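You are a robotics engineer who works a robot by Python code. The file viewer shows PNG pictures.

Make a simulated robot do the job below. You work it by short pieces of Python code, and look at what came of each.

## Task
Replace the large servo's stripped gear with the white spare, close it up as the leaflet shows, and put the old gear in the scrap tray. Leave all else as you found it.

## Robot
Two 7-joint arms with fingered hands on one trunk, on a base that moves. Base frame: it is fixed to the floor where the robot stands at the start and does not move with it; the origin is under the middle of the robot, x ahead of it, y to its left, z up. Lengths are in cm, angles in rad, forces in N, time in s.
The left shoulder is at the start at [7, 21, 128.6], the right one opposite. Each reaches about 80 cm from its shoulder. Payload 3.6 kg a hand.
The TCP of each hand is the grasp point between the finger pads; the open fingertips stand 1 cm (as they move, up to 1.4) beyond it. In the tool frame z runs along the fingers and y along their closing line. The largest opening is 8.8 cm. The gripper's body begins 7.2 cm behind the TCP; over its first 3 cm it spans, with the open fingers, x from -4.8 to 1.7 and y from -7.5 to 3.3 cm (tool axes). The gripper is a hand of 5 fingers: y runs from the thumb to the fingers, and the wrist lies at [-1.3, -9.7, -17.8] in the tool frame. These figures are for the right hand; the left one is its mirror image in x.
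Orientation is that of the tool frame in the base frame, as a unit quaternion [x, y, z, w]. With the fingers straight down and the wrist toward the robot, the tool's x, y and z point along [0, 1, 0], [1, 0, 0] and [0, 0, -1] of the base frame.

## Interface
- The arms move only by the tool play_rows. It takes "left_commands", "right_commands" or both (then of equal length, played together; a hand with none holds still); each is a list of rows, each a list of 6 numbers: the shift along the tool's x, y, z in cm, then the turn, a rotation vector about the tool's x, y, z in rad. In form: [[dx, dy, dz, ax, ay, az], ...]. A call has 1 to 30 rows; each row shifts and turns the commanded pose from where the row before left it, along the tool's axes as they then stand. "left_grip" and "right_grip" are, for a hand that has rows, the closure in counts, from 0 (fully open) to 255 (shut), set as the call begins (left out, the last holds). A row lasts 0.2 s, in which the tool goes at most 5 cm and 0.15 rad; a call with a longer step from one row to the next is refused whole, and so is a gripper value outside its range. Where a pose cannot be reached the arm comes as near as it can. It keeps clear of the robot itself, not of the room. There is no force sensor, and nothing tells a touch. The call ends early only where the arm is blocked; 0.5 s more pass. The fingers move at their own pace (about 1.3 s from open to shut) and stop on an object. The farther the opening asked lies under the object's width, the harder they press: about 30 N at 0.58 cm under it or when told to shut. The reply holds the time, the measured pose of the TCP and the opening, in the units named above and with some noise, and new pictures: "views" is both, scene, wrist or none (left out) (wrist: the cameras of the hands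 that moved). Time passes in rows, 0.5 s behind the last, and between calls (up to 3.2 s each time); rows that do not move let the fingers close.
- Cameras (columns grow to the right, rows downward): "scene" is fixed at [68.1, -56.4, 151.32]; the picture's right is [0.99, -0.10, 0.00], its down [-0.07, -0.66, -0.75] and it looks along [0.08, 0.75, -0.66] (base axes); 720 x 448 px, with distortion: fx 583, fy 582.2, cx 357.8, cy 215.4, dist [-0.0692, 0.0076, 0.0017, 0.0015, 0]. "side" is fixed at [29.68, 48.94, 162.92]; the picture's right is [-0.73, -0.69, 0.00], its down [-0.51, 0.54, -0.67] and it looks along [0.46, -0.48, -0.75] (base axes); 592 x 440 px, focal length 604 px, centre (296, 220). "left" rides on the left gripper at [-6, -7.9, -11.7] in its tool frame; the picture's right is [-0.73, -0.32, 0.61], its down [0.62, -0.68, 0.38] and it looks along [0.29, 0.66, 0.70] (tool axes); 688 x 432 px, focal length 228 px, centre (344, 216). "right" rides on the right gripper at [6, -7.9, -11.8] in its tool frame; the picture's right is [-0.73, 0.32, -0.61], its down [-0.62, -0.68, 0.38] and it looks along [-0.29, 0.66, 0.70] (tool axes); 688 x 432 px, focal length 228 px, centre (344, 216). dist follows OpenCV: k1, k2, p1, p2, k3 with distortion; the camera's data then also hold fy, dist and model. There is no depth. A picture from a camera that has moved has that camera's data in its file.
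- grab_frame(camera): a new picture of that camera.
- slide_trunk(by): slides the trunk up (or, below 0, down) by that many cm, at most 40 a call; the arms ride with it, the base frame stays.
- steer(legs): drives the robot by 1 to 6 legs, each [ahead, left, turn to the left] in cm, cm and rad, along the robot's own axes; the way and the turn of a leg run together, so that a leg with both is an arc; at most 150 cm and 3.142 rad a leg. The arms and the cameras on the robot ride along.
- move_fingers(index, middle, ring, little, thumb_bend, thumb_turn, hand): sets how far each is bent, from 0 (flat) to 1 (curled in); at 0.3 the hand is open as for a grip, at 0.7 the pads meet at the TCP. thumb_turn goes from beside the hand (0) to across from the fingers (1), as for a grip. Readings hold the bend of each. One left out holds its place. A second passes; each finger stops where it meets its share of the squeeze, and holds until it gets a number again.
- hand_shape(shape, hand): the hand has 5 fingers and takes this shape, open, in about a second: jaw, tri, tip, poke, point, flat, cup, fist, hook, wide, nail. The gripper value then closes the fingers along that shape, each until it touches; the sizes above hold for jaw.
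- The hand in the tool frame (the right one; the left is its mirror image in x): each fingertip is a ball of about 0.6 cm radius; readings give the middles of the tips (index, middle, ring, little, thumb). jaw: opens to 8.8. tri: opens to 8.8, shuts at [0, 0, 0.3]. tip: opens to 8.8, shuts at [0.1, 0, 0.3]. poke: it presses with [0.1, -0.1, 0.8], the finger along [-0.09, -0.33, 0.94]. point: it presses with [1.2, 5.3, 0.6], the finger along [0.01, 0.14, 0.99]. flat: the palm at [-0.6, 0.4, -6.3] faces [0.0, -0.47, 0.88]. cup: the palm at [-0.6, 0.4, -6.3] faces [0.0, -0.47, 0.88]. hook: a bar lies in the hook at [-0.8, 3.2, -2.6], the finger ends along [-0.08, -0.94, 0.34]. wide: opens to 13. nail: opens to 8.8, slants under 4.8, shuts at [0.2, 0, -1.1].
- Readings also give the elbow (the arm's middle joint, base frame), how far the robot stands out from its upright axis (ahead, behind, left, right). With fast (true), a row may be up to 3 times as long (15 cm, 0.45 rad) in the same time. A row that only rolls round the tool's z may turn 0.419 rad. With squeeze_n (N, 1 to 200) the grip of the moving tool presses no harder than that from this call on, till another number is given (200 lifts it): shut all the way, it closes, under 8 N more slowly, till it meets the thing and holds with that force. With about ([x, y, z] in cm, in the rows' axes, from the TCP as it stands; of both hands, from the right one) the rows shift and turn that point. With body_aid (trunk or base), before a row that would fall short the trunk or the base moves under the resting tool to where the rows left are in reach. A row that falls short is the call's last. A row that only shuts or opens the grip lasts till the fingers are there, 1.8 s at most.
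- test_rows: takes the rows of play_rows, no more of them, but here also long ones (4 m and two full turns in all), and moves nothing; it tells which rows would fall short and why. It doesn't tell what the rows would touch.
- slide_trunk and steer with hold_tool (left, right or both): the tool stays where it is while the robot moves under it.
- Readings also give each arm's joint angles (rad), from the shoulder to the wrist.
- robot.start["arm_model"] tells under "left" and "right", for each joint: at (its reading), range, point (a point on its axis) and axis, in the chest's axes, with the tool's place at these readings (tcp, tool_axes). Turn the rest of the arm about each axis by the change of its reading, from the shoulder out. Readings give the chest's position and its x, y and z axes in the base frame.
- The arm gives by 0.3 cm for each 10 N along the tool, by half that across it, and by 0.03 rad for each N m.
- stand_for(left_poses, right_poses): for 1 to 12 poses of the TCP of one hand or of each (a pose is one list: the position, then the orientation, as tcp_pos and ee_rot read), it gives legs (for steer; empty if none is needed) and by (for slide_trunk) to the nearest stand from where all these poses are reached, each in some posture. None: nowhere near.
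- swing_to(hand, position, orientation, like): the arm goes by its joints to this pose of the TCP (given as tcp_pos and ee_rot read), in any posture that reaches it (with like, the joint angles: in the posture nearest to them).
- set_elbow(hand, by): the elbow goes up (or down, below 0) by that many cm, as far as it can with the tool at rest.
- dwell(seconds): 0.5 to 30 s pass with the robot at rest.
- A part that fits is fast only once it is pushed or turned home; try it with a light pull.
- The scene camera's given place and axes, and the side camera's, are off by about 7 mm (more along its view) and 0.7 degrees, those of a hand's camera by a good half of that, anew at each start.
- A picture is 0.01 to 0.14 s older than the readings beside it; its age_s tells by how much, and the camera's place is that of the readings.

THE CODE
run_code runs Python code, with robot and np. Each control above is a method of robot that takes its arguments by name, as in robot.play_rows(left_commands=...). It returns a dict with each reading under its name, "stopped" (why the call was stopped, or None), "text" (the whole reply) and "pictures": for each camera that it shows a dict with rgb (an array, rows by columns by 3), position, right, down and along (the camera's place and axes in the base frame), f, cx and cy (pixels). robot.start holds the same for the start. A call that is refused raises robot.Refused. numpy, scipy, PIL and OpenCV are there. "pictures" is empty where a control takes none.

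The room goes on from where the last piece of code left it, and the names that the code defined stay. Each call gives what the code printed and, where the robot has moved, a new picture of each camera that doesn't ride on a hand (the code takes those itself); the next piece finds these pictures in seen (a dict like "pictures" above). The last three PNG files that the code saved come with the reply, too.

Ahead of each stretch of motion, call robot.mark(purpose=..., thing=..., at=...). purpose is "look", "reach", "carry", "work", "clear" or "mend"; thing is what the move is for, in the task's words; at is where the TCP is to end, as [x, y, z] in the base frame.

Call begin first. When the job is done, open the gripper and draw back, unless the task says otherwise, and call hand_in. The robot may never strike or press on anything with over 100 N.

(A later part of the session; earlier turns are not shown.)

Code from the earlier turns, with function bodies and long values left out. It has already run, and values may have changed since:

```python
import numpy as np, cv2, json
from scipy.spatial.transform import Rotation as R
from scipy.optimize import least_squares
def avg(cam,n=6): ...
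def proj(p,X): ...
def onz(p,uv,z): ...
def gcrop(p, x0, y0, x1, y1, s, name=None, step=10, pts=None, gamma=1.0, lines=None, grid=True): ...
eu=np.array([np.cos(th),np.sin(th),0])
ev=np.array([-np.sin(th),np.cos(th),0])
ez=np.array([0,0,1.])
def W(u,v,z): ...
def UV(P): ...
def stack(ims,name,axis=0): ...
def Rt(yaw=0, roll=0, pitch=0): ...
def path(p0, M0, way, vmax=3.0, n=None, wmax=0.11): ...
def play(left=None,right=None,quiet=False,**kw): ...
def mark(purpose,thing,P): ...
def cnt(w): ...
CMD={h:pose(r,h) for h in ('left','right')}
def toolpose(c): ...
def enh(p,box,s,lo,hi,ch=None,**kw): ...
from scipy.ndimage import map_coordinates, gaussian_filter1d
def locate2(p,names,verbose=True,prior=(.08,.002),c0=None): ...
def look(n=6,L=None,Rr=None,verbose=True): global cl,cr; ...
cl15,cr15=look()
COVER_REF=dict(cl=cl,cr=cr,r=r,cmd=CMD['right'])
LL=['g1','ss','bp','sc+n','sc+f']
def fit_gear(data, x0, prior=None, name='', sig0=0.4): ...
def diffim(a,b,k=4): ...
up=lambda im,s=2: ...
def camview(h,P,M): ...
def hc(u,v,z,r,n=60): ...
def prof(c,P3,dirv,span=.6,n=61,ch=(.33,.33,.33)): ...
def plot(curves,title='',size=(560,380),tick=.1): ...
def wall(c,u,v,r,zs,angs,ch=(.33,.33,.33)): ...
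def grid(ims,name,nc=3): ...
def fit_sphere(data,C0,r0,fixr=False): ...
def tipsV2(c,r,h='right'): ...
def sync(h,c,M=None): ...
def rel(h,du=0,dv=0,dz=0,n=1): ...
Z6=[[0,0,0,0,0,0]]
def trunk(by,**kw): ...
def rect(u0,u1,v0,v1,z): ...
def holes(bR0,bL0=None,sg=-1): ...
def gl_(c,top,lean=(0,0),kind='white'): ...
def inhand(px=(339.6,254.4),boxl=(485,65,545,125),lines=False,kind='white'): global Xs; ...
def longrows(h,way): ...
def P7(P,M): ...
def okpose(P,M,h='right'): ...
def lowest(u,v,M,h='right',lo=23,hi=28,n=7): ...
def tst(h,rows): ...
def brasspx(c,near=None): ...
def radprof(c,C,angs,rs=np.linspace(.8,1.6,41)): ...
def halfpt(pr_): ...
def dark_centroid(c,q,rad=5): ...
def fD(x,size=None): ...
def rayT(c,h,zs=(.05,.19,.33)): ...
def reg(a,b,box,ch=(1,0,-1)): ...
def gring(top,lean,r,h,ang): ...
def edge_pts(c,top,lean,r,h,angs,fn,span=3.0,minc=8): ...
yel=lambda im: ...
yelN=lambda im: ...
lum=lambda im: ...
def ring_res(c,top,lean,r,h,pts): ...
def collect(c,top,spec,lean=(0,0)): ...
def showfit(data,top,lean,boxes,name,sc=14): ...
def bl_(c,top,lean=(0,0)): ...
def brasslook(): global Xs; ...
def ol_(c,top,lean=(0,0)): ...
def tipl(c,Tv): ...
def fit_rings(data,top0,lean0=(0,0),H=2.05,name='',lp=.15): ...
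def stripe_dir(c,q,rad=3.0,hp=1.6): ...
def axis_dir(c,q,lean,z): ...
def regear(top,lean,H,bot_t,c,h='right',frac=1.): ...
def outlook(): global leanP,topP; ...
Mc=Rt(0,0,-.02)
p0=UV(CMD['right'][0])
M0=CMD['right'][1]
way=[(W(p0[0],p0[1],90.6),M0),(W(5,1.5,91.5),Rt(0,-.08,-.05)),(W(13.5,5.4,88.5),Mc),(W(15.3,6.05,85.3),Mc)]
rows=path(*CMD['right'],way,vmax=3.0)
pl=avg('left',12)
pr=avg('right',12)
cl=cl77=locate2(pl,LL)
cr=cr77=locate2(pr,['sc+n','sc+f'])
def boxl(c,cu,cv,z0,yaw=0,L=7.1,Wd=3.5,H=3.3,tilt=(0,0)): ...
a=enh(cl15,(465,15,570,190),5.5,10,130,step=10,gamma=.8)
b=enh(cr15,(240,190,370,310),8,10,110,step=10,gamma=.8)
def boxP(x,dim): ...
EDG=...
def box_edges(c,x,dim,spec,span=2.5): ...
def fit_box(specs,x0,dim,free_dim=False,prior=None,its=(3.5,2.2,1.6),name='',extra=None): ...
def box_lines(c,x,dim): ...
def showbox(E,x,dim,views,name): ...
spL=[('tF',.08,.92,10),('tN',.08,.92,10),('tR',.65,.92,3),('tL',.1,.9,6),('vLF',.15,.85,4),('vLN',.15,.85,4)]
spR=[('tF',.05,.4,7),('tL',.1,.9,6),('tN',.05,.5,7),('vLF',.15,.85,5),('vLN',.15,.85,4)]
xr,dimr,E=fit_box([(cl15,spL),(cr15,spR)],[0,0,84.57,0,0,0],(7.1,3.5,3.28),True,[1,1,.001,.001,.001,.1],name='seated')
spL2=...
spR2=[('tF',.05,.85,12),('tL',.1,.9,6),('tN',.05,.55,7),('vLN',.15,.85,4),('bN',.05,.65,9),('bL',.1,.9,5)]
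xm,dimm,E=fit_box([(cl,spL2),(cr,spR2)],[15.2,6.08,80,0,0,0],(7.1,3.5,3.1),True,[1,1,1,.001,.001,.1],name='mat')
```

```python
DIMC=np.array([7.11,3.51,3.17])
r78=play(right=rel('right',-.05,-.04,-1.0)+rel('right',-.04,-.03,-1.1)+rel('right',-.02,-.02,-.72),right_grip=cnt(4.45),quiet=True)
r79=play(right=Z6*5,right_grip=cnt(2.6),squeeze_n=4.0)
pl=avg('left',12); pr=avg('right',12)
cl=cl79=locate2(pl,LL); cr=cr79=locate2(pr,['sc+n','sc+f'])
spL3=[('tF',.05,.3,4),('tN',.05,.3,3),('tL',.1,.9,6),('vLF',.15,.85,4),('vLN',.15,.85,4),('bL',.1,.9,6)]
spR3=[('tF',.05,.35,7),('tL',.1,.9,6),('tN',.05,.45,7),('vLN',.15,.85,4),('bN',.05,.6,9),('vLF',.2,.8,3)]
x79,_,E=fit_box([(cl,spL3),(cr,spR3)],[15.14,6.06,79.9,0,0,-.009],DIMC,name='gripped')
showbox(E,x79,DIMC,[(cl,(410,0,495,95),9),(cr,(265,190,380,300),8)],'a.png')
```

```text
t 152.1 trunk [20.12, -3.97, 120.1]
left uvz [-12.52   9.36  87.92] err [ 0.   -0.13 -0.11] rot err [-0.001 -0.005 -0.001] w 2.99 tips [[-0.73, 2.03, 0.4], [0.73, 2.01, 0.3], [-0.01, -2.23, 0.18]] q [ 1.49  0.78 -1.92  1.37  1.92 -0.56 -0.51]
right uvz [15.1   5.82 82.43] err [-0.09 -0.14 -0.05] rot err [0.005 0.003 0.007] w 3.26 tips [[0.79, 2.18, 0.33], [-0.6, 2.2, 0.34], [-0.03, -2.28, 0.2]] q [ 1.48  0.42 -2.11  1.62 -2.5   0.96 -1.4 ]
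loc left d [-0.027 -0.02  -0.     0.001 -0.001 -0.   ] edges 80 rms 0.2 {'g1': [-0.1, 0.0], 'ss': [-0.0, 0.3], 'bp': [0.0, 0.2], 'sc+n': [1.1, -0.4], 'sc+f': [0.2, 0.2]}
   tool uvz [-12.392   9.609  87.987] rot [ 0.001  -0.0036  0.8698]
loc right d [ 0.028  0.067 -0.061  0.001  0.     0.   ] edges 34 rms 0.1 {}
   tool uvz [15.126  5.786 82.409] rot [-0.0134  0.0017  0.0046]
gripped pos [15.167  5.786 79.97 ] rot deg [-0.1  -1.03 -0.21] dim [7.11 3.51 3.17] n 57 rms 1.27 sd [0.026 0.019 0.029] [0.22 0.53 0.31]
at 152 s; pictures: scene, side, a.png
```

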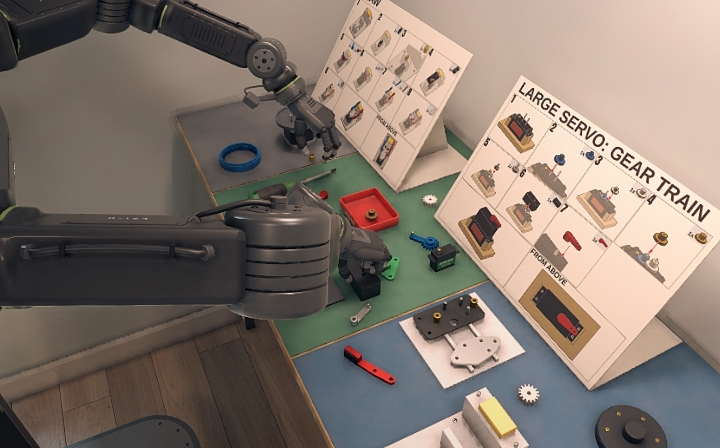

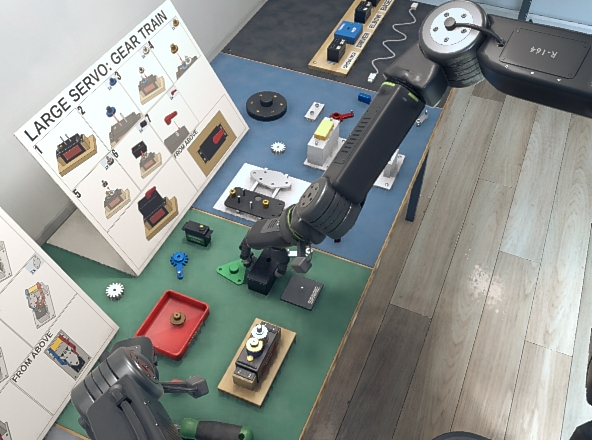

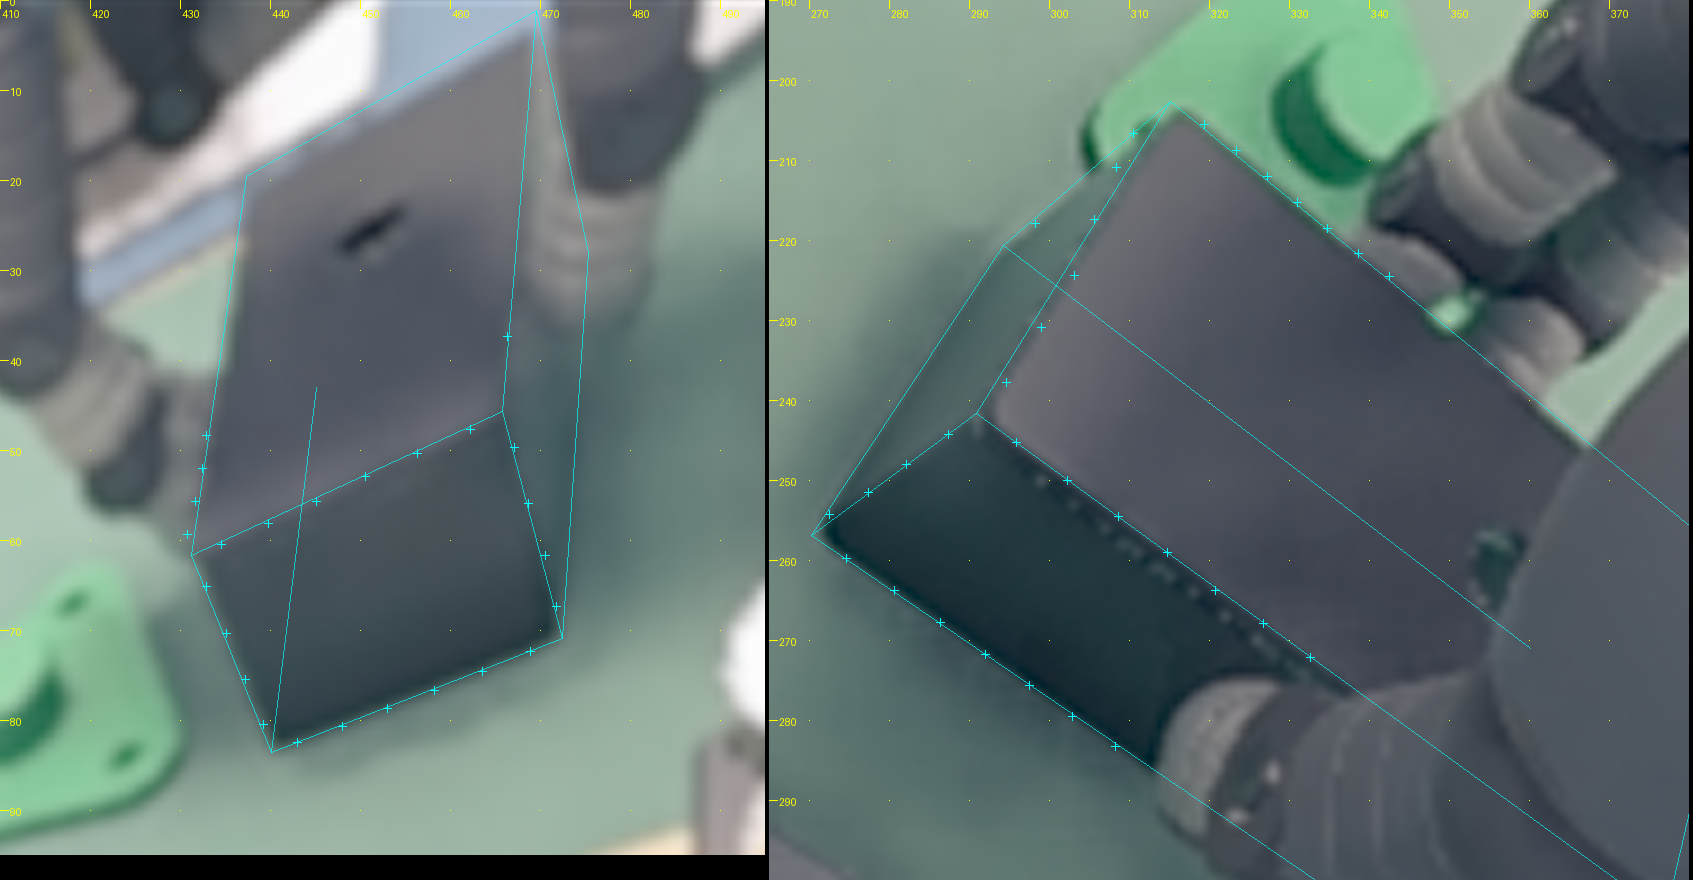

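```python
sync('right',cr); p0=UV(CMD['right'][0]); Mc2=CMD['right'][1]
pC,MC=toolpose(cr); 
def box_in_hand(x,c):
    p,M=toolpose(c); Q=R.from_rotvec(x[3]*eu+x[4]*ev+x[5]*ez).as_matrix(); return M.T@(W(*x[:3])-p),M.T@Q
def box_pred(ih,c):
    p,M=toolpose(c); rv=R.from_matrix(M@ih[1]).as_rotvec(); return np.r_[UV(p+M@ih[0]),rv@eu,rv@ev,rv@ez]
CIH=box_in_hand(np.r_[x79[:2],79.92,0,0,x79[5]],cr)
mark('carry','cover',W(-.09,-.02,87.2))
way=[(W(p0[0],p0[1],85),Mc2),(W(13,4.8,89.8),Mc2),(W(7,2.2,92.0),Mc2),(W(.6,.15,91.9),Mc2),(W(-.09,-.02,91.2),Mc2),(W(-.09,-.02,90.1),Mc2)]
rows=path(*CMD['right'],way,vmax=2.5)
pp,MM=CMD['right']
for w in rows: pp=pp+MM@np.array(w[:3]); print(UV(pp).round(2),end=' ')
print(tst('right',rows))
r80=play(right=rows)
cl80,cr80=look(14,Rr=['sc+n','sc+f','wl'])
xp=box_pred(CIH,cr); print(xp.round(3))
spL4=[('tF',.05,.3,5),('tN',.05,.3,5),('tL',.1,.9,6),('vLF',.15,.85,5),('vLN',.15,.85,5),('bL',.1,.9,6)]
x80,_,E=fit_box([(cl,spL4),(cr,spR3)],xp,DIMC,name='hover')
showbox(E,x80,DIMC,[(cl,(455,0,575,175),5.3),(cr,(255,190,380,305),8)],'a.png')
```

```text
[15.13  5.79 83.59] [15.13  5.79 85.02] [14.8   5.63 86.78] [13.9   5.21 88.68] [12.71  4.67 90.04] [10.96  3.87 91.05] [ 8.78  2.92 91.78] [ 6.65  2.07 92.  ] [ 4.54  1.34 91.99] [ 2.58  0.72 91.96] [ 1.01  0.26 91.92] [-0.09 -0.02 91.25] [-0.09 -0.02 90.1 ] every row is in reach
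t 155.4 trunk [20.17, -3.92, 119.83]
left uvz [-12.48   9.66  87.93] err [ 0.04  0.18 -0.1 ] rot err [ 0.    -0.004  0.001] w 2.99 tips [[-0.73, 2.03, 0.4], [0.73, 2.01, 0.3], [-0.01, -2.23, 0.18]] q [ 1.5   0.78 -1.92  1.37  1.92 -0.57 -0.5 ]
right uvz [-0.1   0.16 90.21] err [-0.01  0.18  0.11] rot err [0.005 0.003 0.007] w 3.23 tips [[0.79, 2.18, 0.33], [-0.6, 2.2, 0.34], [-0.03, -2.28, 0.2]] q [ 1.6   0.06 -1.98  1.65 -2.28  1.26 -1.29]
loc left d [ 0.052 -0.073  0.     0.001 -0.002 -0.001] edges 71 rms 0.39 {'g1': [-0.0, 0.1], 'ss': [-0.1, 0.1], 'bp': [0.1, 0.4], 'sc+n': [0.9, -0.0], 'sc+f': [0.2, -0.3]}
   tool uvz [-12.399   9.608  87.961] rot [ 0.0008 -0.0036  0.8706]
loc right d [ 0.048 -0.105 -0.084 -0.001 -0.001  0.001] edges 65 rms 0.19 {'sc+n': [-0.5, -0.4], 'sc+f': [-0.3, -0.2], 'wl': [0.0, -0.1]}
   tool uvz [-0.068  0.258 90.199] rot [-0.0142  0.0038  0.0038]
[-0.032  0.259 87.71   0.001  0.002 -0.003]
hover pos [-0.021  0.194 87.776] rot deg [-1.25 -0.75 -0.68] dim [7.11 3.51 3.17] n 58 rms 1.54 sd [0.013 0.018 0.017] [0.25 0.23 0.22]
at 155 s; pictures: scene, side, a.png
```

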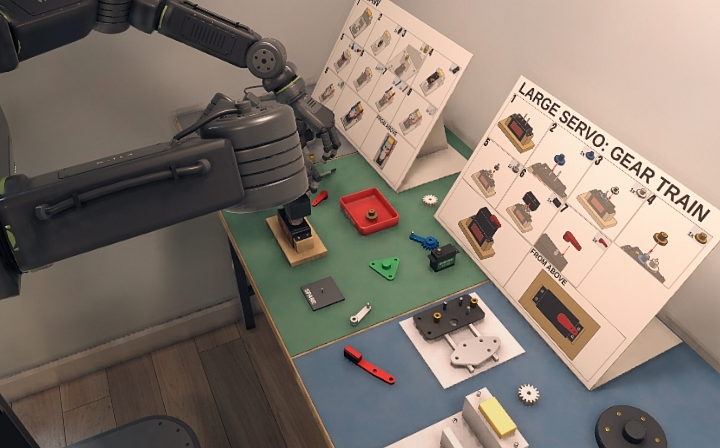

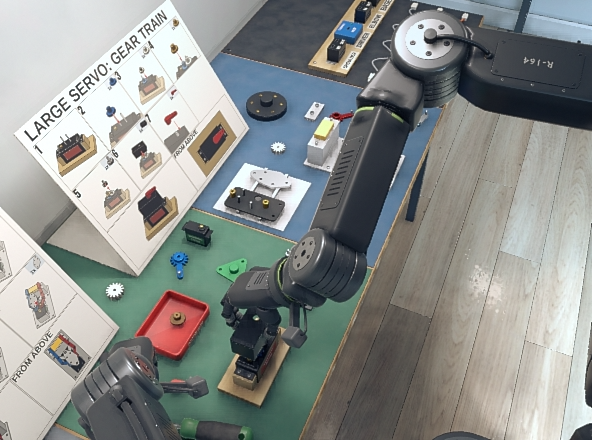

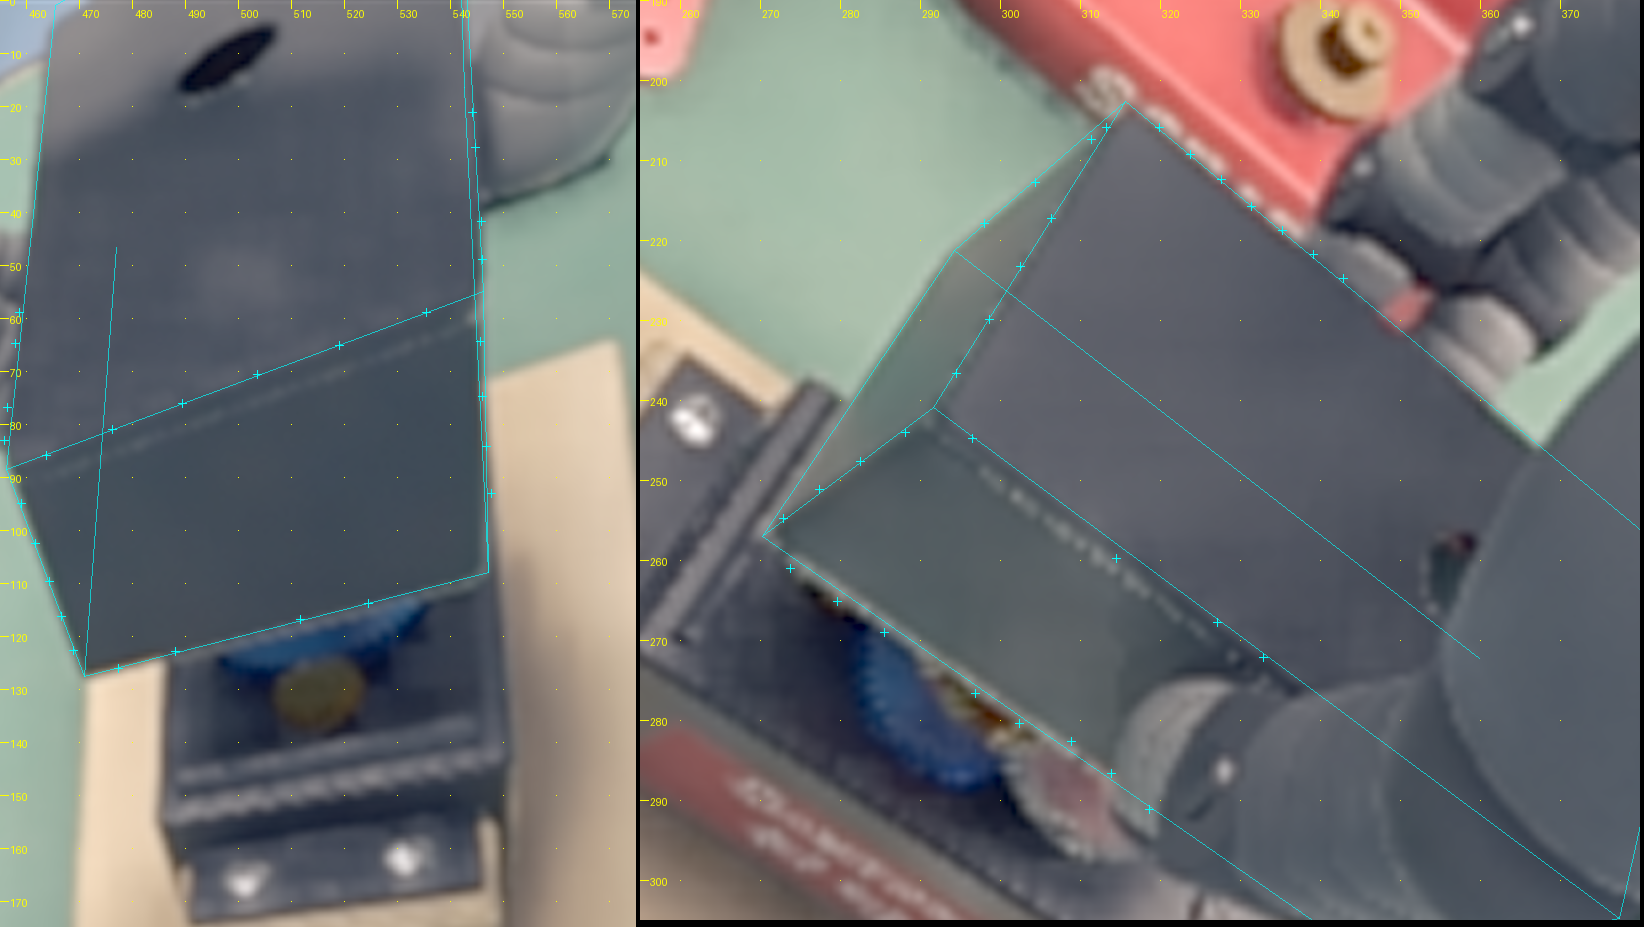

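```python
xref,_,E=fit_box([(cl15,spL4[:-1]),(cr15,[s_ for s_ in spR3 if s_[0]!='bN'])],[-.06,-.02,84.72,0,0,0],DIMC,name='ref15')
xref2,_,E=fit_box([(COVER_REF['cl'],spL4[:-1]),(COVER_REF['cr'],[s_ for s_ in spR3 if s_[0]!='bN'])],[-.06,-.02,84.72,0,0,0],DIMC,name='ref16')
x80b,_,E=fit_box([(cl,spL4[:-1]),(cr,[s_ for s_ in spR3 if s_[0]!='bN'])],xp,DIMC,name='hover, same edges')
def darkcen(c,box):
    x0,y0,x1,y1=box; g=c['rgbf'].mean(-1)[y0:y1,x0:x1]; m=g<(np.median(g)+g.min())/2; yy,xx=np.mgrid[y0:y1,x0:x1]; return np.array([xx[m].mean(),yy[m].mean()])
hq=darkcen(cl,(484,2,512,21)); print(hq,[UV(onz(cl,hq,z)).round(3) for z in (90.85,90.95)])
for x_ in (xref,xref2,x80,x80b): P=boxP(x_,DIMC); print(UV(P(1.15/3.555,0,1)).round(3))
gcrop(cl,480,0,520,25,25,'a.png',gamma=.6,step=5,pts=[hq])
```

```text
ref15 pos [-0.023 -0.015 84.753] rot deg [ 0.47 -0.64 -0.67] dim [7.11 3.51 3.17] n 50 rms 1.7 sd [0.02  0.024 0.026] [0.32 0.39 0.28]
ref16 pos [ 0.003  0.002 84.785] rot deg [ 0.84 -1.37 -0.75] dim [7.11 3.51 3.17] n 50 rms 1.78 sd [0.019 0.024 0.023] [0.32 0.38 0.27]
hover, same edges pos [-0.017  0.209 87.784] rot deg [-1.03 -0.83 -0.62] dim [7.11 3.51 3.17] n 46 rms 1.25 sd [0.017 0.019 0.022] [0.26 0.32 0.25]
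[497.66666667  11.41880342] [array([ 1.067,  0.308, 90.85 ]), array([ 0.895,  0.295, 90.95 ])]
[ 1.091 -0.054 87.935]
[ 1.077 -0.059 87.981]
[ 1.088  0.25  90.96 ]
[ 1.087  0.254 90.969]
at 155 s; pictures: a.png
```

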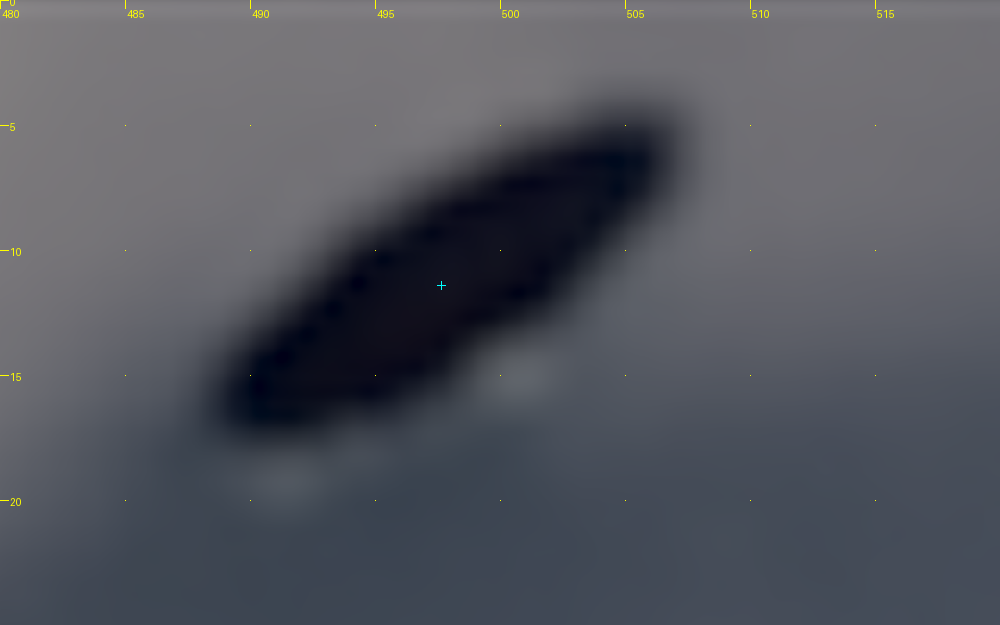

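```python
CIH=box_in_hand(x80b,cr)
p,M=toolpose(cr); Ph=boxP(x80b,DIMC)(1.15/3.555,0,1); Q=R.from_rotvec(.021*eu).as_matrix()
pt=Ph+Q@(p-Ph)-.29*ev; Mt=Q@M
CMD['right']=(p,M); rows=path(p,M,[(pt-.6*ez,Mt),(pt-1.85*ez,Mt)],n=4)
r81=play(right=rows)
def coverlook(name='a.png'):
    global xc
    look(14,Rr=['sc+n','sc+f','wl'])
    xp=box_pred(CIH,cr); print('pred',xp[:3].round(3),np.degrees(xp[3:]).round(2))
    xc,_,E=fit_box([(cl,spL4[:-1]),(cr,[s_ for s_ in spR3 if s_[0]!='bN'])],xp,DIMC,name='fit',its=(2.5,1.6))
    Ph=boxP(xc,DIMC)(1.15/3.555,0,1); print('hole by box',UV(Ph).round(3))
    q=proj(cl,Ph)[0].astype(int); hq=darkcen(cl,(q[0]-14,max(q[1]-9,0),q[0]+14,q[1]+12)); print('hole direct',UV(onz(cl,hq,Ph[2]-.1)).round(3))
    stack([gcrop(cl,455,0,575,175,5.3,gamma=.55),gcrop(cr,255,190,380,305,8,gamma=.55)],name,1); return cl,cr
cl81,cr81=coverlook()
```

```text
t 157.3 trunk [20.18, -3.92, 119.83]
left uvz [-12.48   9.66  87.92] err [ 0.04  0.18 -0.11] rot err [ 0.    -0.004  0.001] w 2.99 tips [[-0.73, 2.03, 0.4], [0.73, 2.01, 0.3], [-0.01, -2.23, 0.18]] q [ 1.5   0.78 -1.92  1.37  1.92 -0.57 -0.5 ]
right uvz [-0.07 -0.22 88.39] err [ 0.   -0.2   0.04] rot err [0.001 0.    0.002] w 3.23 tips [[0.79, 2.18, 0.33], [-0.6, 2.2, 0.34], [-0.03, -2.28, 0.2]] q [ 1.57  0.05 -2.01  1.65 -2.34  1.25 -1.25]
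loc left d [ 0.046 -0.058  0.004  0.    -0.002 -0.001] edges 69 rms 0.2 {'g1': [-0.0, 0.0], 'ss': [-0.0, 0.0], 'bp': [0.2, 0.3], 'sc+n': [0.9, -0.2], 'sc+f': [0.0, -0.2]}
   tool uvz [-12.408   9.612  87.954] rot [ 0.0009 -0.0039  0.8709]
loc right d [-0.003 -0.124  0.002  0.    -0.001 -0.001] edges 63 rms 0.46 {'sc+n': [-1.1, -0.8], 'sc+f': [-0.7, -0.2], 'wl': [0.1, 0.1]}
   tool uvz [-0.109 -0.094 88.434] rot [-0.0336  0.0043  0.0031]
pred [-0.059 -0.096 86.018] [ 0.08 -0.79 -0.59]
fit pos [-0.037 -0.034 85.987] rot deg [ 0.71 -0.95 -0.65] dim [7.11 3.51 3.17] n 47 rms 1.37 sd [0.019 0.022 0.024] [0.29 0.36 0.28]
hole by box [ 1.06  -0.086 89.176]
hole direct [ 1.006 -0.036 89.076]
at 157 s; pictures: scene, side, a.png
```

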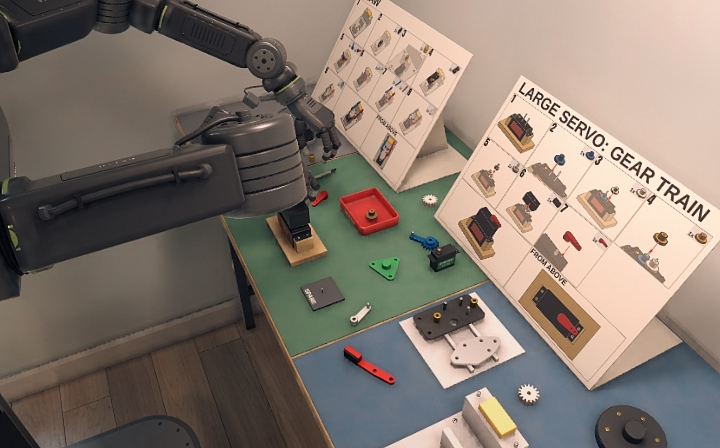

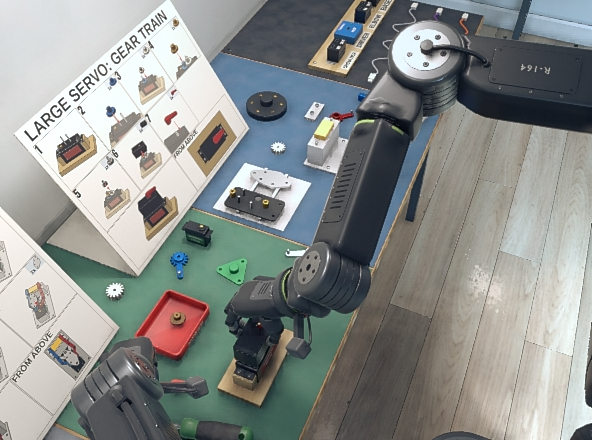

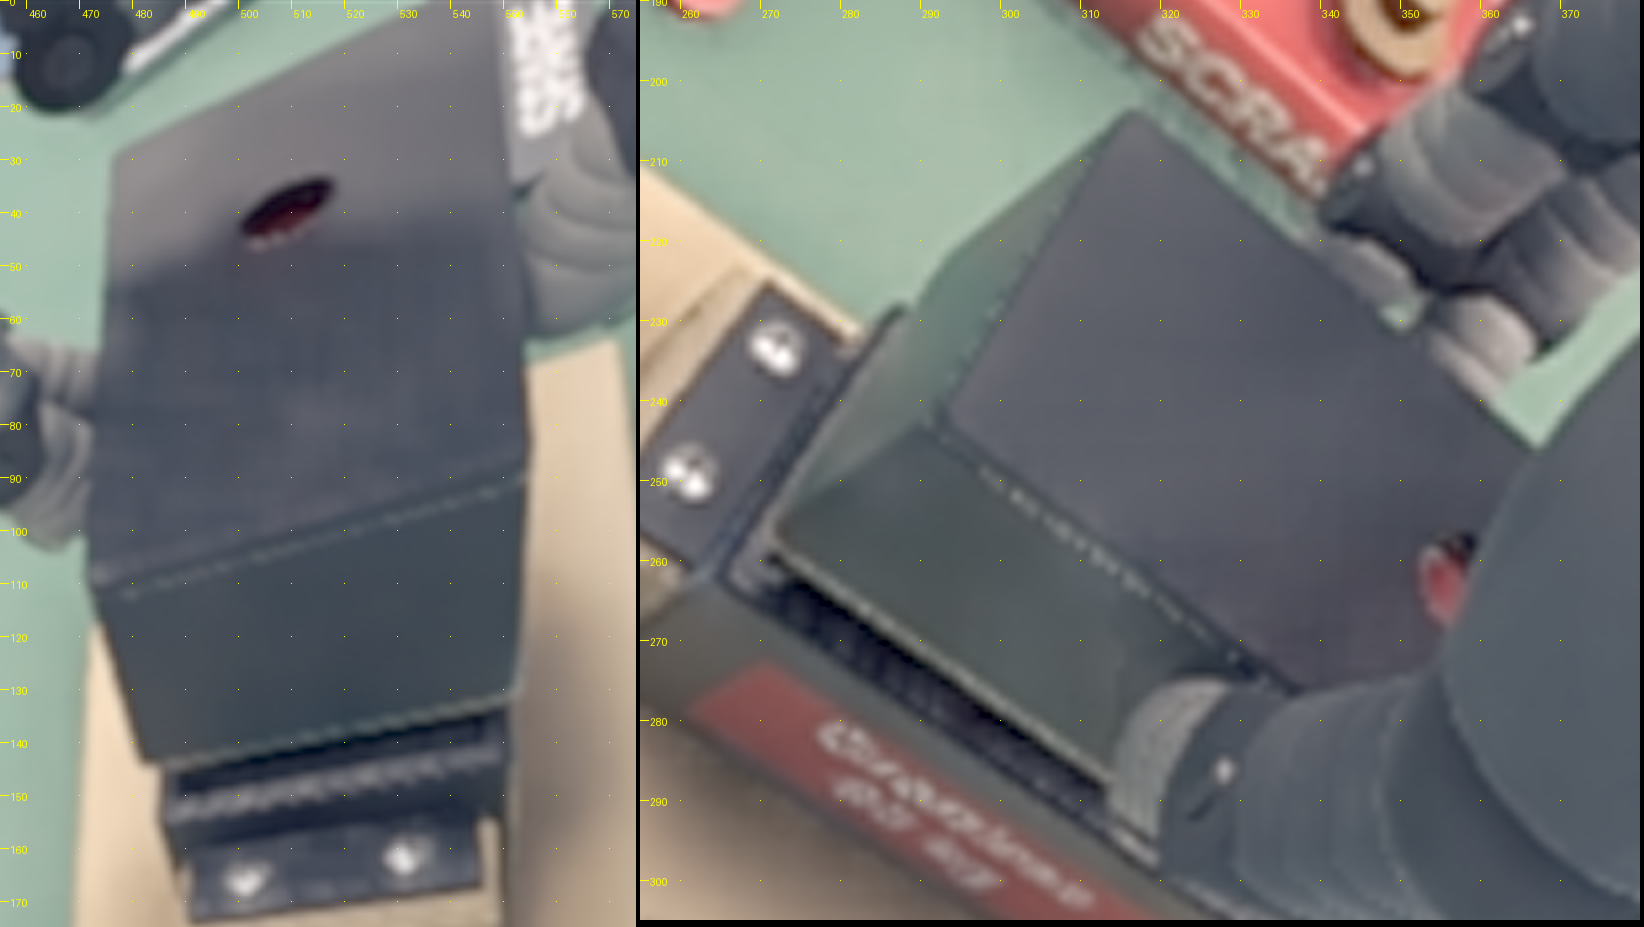

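```python
import inspect
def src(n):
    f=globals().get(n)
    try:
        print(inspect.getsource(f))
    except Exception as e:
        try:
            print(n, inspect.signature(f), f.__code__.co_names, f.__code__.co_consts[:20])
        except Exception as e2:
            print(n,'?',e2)
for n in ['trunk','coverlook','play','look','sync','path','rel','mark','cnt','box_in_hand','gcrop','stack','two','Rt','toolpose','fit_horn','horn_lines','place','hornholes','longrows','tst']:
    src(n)
```

```text
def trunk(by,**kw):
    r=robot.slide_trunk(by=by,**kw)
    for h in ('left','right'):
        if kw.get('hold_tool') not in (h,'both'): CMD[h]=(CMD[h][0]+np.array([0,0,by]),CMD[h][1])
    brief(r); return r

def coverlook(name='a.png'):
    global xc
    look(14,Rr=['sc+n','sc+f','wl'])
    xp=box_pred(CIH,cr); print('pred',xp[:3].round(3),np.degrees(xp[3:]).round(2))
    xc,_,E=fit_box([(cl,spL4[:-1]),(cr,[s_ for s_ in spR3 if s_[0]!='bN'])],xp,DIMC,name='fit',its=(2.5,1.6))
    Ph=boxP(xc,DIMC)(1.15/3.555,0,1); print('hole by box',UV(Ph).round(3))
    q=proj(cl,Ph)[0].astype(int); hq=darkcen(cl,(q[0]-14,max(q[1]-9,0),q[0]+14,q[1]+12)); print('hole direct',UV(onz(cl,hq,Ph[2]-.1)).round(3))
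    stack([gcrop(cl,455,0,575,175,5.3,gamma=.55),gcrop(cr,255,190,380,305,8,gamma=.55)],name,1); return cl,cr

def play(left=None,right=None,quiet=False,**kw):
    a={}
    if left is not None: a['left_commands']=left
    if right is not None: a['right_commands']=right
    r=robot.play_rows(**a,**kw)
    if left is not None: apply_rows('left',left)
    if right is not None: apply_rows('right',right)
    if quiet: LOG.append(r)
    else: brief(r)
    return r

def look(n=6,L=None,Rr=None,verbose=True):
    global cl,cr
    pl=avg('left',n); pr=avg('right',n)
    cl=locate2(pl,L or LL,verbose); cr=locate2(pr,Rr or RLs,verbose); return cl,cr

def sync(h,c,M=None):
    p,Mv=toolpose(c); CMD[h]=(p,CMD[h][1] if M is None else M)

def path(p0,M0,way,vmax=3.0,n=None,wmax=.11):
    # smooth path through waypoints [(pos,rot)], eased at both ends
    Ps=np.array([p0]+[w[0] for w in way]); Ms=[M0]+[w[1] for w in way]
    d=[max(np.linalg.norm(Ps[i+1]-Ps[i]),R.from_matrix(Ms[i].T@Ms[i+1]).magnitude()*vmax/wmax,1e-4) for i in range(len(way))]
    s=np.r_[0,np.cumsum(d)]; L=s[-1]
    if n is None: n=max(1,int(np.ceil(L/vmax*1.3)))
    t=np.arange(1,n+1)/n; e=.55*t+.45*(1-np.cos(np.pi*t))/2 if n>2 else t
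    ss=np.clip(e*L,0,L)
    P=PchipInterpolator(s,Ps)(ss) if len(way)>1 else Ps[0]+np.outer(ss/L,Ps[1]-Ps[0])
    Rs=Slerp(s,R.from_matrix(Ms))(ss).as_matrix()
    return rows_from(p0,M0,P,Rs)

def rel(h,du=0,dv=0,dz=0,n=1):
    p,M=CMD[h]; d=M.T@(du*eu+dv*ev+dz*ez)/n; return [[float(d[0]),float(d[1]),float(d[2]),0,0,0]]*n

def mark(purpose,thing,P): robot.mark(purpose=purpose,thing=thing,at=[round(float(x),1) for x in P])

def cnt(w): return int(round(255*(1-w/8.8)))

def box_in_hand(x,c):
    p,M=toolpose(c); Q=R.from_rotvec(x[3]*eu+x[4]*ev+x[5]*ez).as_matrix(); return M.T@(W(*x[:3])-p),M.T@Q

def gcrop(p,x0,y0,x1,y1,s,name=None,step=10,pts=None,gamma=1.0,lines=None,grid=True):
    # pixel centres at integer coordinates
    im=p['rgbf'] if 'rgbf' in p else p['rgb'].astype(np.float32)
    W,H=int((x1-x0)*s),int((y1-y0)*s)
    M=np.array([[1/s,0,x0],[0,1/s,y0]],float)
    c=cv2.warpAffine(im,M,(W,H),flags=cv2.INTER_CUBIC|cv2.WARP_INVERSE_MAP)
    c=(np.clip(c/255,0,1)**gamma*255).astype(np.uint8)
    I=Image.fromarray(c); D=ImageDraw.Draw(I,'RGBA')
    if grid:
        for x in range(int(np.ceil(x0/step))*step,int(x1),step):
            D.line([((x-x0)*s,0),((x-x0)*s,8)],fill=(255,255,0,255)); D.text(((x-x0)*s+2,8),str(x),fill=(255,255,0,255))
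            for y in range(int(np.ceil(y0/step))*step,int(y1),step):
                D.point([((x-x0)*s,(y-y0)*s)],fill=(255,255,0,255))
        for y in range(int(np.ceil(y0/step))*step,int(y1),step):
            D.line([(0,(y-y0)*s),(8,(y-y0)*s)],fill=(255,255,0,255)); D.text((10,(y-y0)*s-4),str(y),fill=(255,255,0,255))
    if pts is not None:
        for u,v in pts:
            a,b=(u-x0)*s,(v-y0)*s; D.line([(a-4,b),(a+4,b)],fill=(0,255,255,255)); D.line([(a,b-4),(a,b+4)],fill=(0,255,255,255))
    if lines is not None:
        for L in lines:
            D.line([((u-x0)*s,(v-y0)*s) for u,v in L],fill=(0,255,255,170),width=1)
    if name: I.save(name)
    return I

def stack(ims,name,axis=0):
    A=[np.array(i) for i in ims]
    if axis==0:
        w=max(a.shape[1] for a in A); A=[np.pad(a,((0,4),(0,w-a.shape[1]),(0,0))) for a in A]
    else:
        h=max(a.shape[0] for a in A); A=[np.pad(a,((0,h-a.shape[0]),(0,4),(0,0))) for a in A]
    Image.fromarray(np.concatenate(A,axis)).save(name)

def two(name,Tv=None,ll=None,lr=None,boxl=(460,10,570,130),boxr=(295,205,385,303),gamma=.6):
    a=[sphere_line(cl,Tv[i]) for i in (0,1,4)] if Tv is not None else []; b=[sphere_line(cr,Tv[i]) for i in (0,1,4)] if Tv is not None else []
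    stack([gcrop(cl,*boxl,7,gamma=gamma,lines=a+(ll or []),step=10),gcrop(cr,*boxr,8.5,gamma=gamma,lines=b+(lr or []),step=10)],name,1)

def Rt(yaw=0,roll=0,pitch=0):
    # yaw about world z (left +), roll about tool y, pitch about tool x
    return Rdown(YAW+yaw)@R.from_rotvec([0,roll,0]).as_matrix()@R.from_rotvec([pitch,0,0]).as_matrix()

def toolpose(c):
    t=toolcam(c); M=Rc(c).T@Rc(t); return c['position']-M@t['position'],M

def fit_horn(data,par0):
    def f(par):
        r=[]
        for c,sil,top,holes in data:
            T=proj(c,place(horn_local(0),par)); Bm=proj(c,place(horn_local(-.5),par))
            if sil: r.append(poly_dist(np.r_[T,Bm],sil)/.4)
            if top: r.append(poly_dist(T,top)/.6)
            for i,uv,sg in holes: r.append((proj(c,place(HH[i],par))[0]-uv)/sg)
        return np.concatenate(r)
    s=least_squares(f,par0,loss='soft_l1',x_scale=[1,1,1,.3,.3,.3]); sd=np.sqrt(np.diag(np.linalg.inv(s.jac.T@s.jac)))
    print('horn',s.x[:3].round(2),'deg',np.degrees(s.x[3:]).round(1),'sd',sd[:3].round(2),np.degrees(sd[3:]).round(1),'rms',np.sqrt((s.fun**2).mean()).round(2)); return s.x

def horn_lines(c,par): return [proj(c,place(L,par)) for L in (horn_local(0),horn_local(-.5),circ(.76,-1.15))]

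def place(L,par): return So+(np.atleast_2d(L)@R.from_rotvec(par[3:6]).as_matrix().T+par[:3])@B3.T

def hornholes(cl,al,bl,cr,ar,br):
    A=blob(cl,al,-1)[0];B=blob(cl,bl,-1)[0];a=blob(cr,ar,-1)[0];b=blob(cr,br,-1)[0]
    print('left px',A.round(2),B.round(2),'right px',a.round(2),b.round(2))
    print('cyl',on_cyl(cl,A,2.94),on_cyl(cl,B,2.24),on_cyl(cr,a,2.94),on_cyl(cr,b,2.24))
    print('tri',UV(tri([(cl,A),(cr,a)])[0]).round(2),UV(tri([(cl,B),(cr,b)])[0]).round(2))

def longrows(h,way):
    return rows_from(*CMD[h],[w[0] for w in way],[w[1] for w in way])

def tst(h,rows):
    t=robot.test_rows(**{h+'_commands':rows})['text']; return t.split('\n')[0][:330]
at 157 s; pictures: none, as the robot has not moved
```

```python
mark('carry','black cover',W(-0.11,-0.09,87.2))
trunk(-0.65)
coverlook('a.png')
print(UV(toolpose(cr)[0]).round(3))
```

```text
t 158.0 trunk [20.22, -3.93, 119.43]
left uvz [-12.42   9.48  87.23] err [ 0.1  -0.01 -0.15] rot err [ 0.    -0.004  0.001] w 2.99 tips [[-0.73, 2.03, 0.4], [0.73, 2.01, 0.3], [-0.01, -2.23, 0.18]] q [ 1.5   0.78 -1.92  1.37  1.92 -0.56 -0.5 ]
right uvz [-0.07 -0.05 87.65] err [-0.   -0.03 -0.05] rot err [0.001 0.    0.002] w 3.23 tips [[0.79, 2.18, 0.33], [-0.6, 2.2, 0.34], [-0.03, -2.28, 0.2]] q [ 1.56  0.05 -2.01  1.64 -2.34  1.25 -1.25]
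loc left d [-0.016 -0.058 -0.03   0.001 -0.001  0.001] edges 66 rms 0.22 {'g1': [0.0, 0.1], 'ss': [-0.1, 0.2], 'bp': [0.0, 0.2], 'sc+n': [1.3, -0.2], 'sc+f': [-0.0, -0.1]}
   tool uvz [-12.361   9.56   87.337] rot [ 0.0015 -0.0056  0.8706]
loc right d [ 0.045 -0.041 -0.029  0.002 -0.001 -0.001] edges 63 rms 0.54 {'sc+n': [-0.7, -0.3], 'sc+f': [-0.8, -0.5], 'wl': [-0.1, 0.3]}
   tool uvz [-0.052 -0.093 87.753] rot [-0.0335  0.0021  0.0045]
pred [ 0.002 -0.095 85.337] [ 0.08 -0.92 -0.67]
fit pos [ 0.02  -0.034 85.304] rot deg [ 0.86 -0.73 -0.95] dim [7.11 3.51 3.17] n 47 rms 1.58 sd [0.018 0.023 0.023] [0.27 0.36 0.29]
hole by box [ 1.129 -0.1   88.488]
hole direct [ 0.639 -0.101 88.388]
[-0.052 -0.093 87.753]
at 158 s; pictures: scene, side, a.png
```

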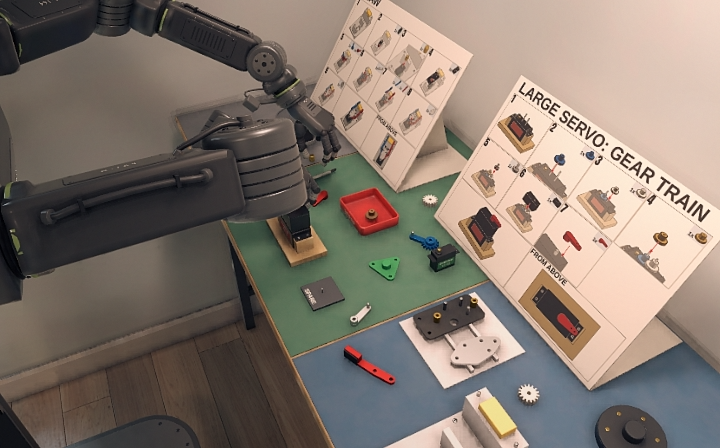

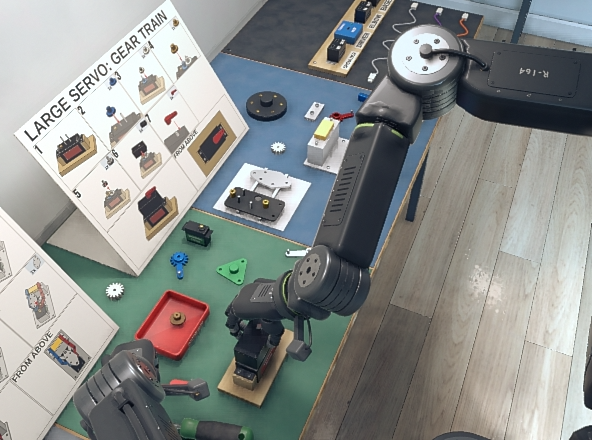

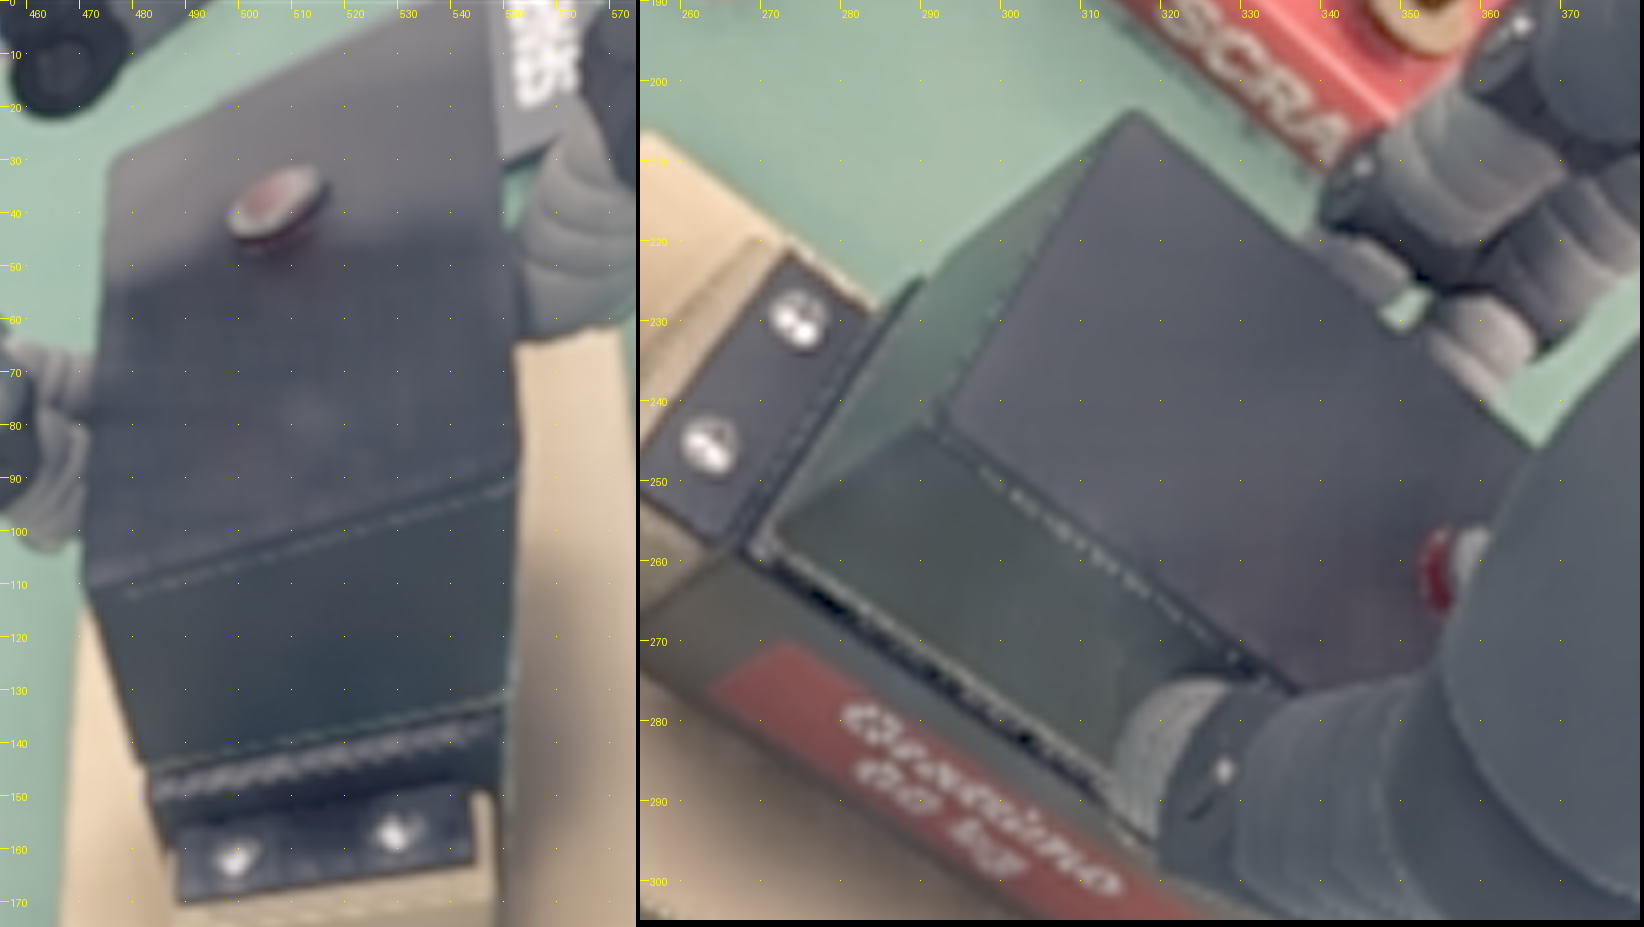

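```python
trunk(-0.55)
coverlook('a.png')
print(UV(toolpose(cr)[0]).round(3))
```

```text
t 158.8 trunk [20.08, -3.96, 118.69]
left uvz [-12.52   9.48  86.78] err [ 0.01 -0.   -0.05] rot err [ 0.    -0.004  0.001] w 2.99 tips [[-0.73, 2.03, 0.4], [0.73, 2.01, 0.3], [-0.01, -2.23, 0.18]] q [ 1.5   0.78 -1.92  1.37  1.92 -0.57 -0.5 ]
right uvz [-0.16 -0.05 87.25] err [-0.09 -0.03  0.1 ] rot err [0.001 0.    0.002] w 3.24 tips [[0.79, 2.18, 0.33], [-0.6, 2.2, 0.34], [-0.03, -2.28, 0.2]] q [ 1.57  0.05 -2.01  1.64 -2.34  1.25 -1.25]
loc left d [ 0.031  0.02   0.07   0.001 -0.001 -0.001] edges 65 rms 0.22 {'g1': [0.0, 0.0], 'ss': [-0.1, 0.1], 'bp': [0.1, 0.4], 'sc+n': [1.1, -0.2], 'sc+f': [0.2, 0.1]}
   tool uvz [-12.389   9.608  86.815] rot [ 0.0003 -0.0026  0.8703]
loc right d [ 0.105 -0.033  0.047  0.    -0.001  0.   ] edges 61 rms 0.18 {'sc+n': [-1.0, -0.6], 'sc+f': [-1.1, -0.5], 'wl': [-0.2, 0.0]}
   tool uvz [-0.072 -0.039 87.291] rot [-0.0337  0.0029  0.0044]
pred [-0.019 -0.041 84.876] [ 0.09 -0.87 -0.66]
fit pos [ 0.008  0.004 84.92 ] rot deg [ 0.49 -1.13 -0.76] dim [7.11 3.51 3.17] n 51 rms 1.45 sd [0.017 0.02  0.021] [0.25 0.32 0.24]
hole by box [ 1.095 -0.038 88.112]
hole direct [ 0.84   0.029 88.012]
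[-0.072 -0.039 87.291]
at 159 s; pictures: scene, side, a.png
```

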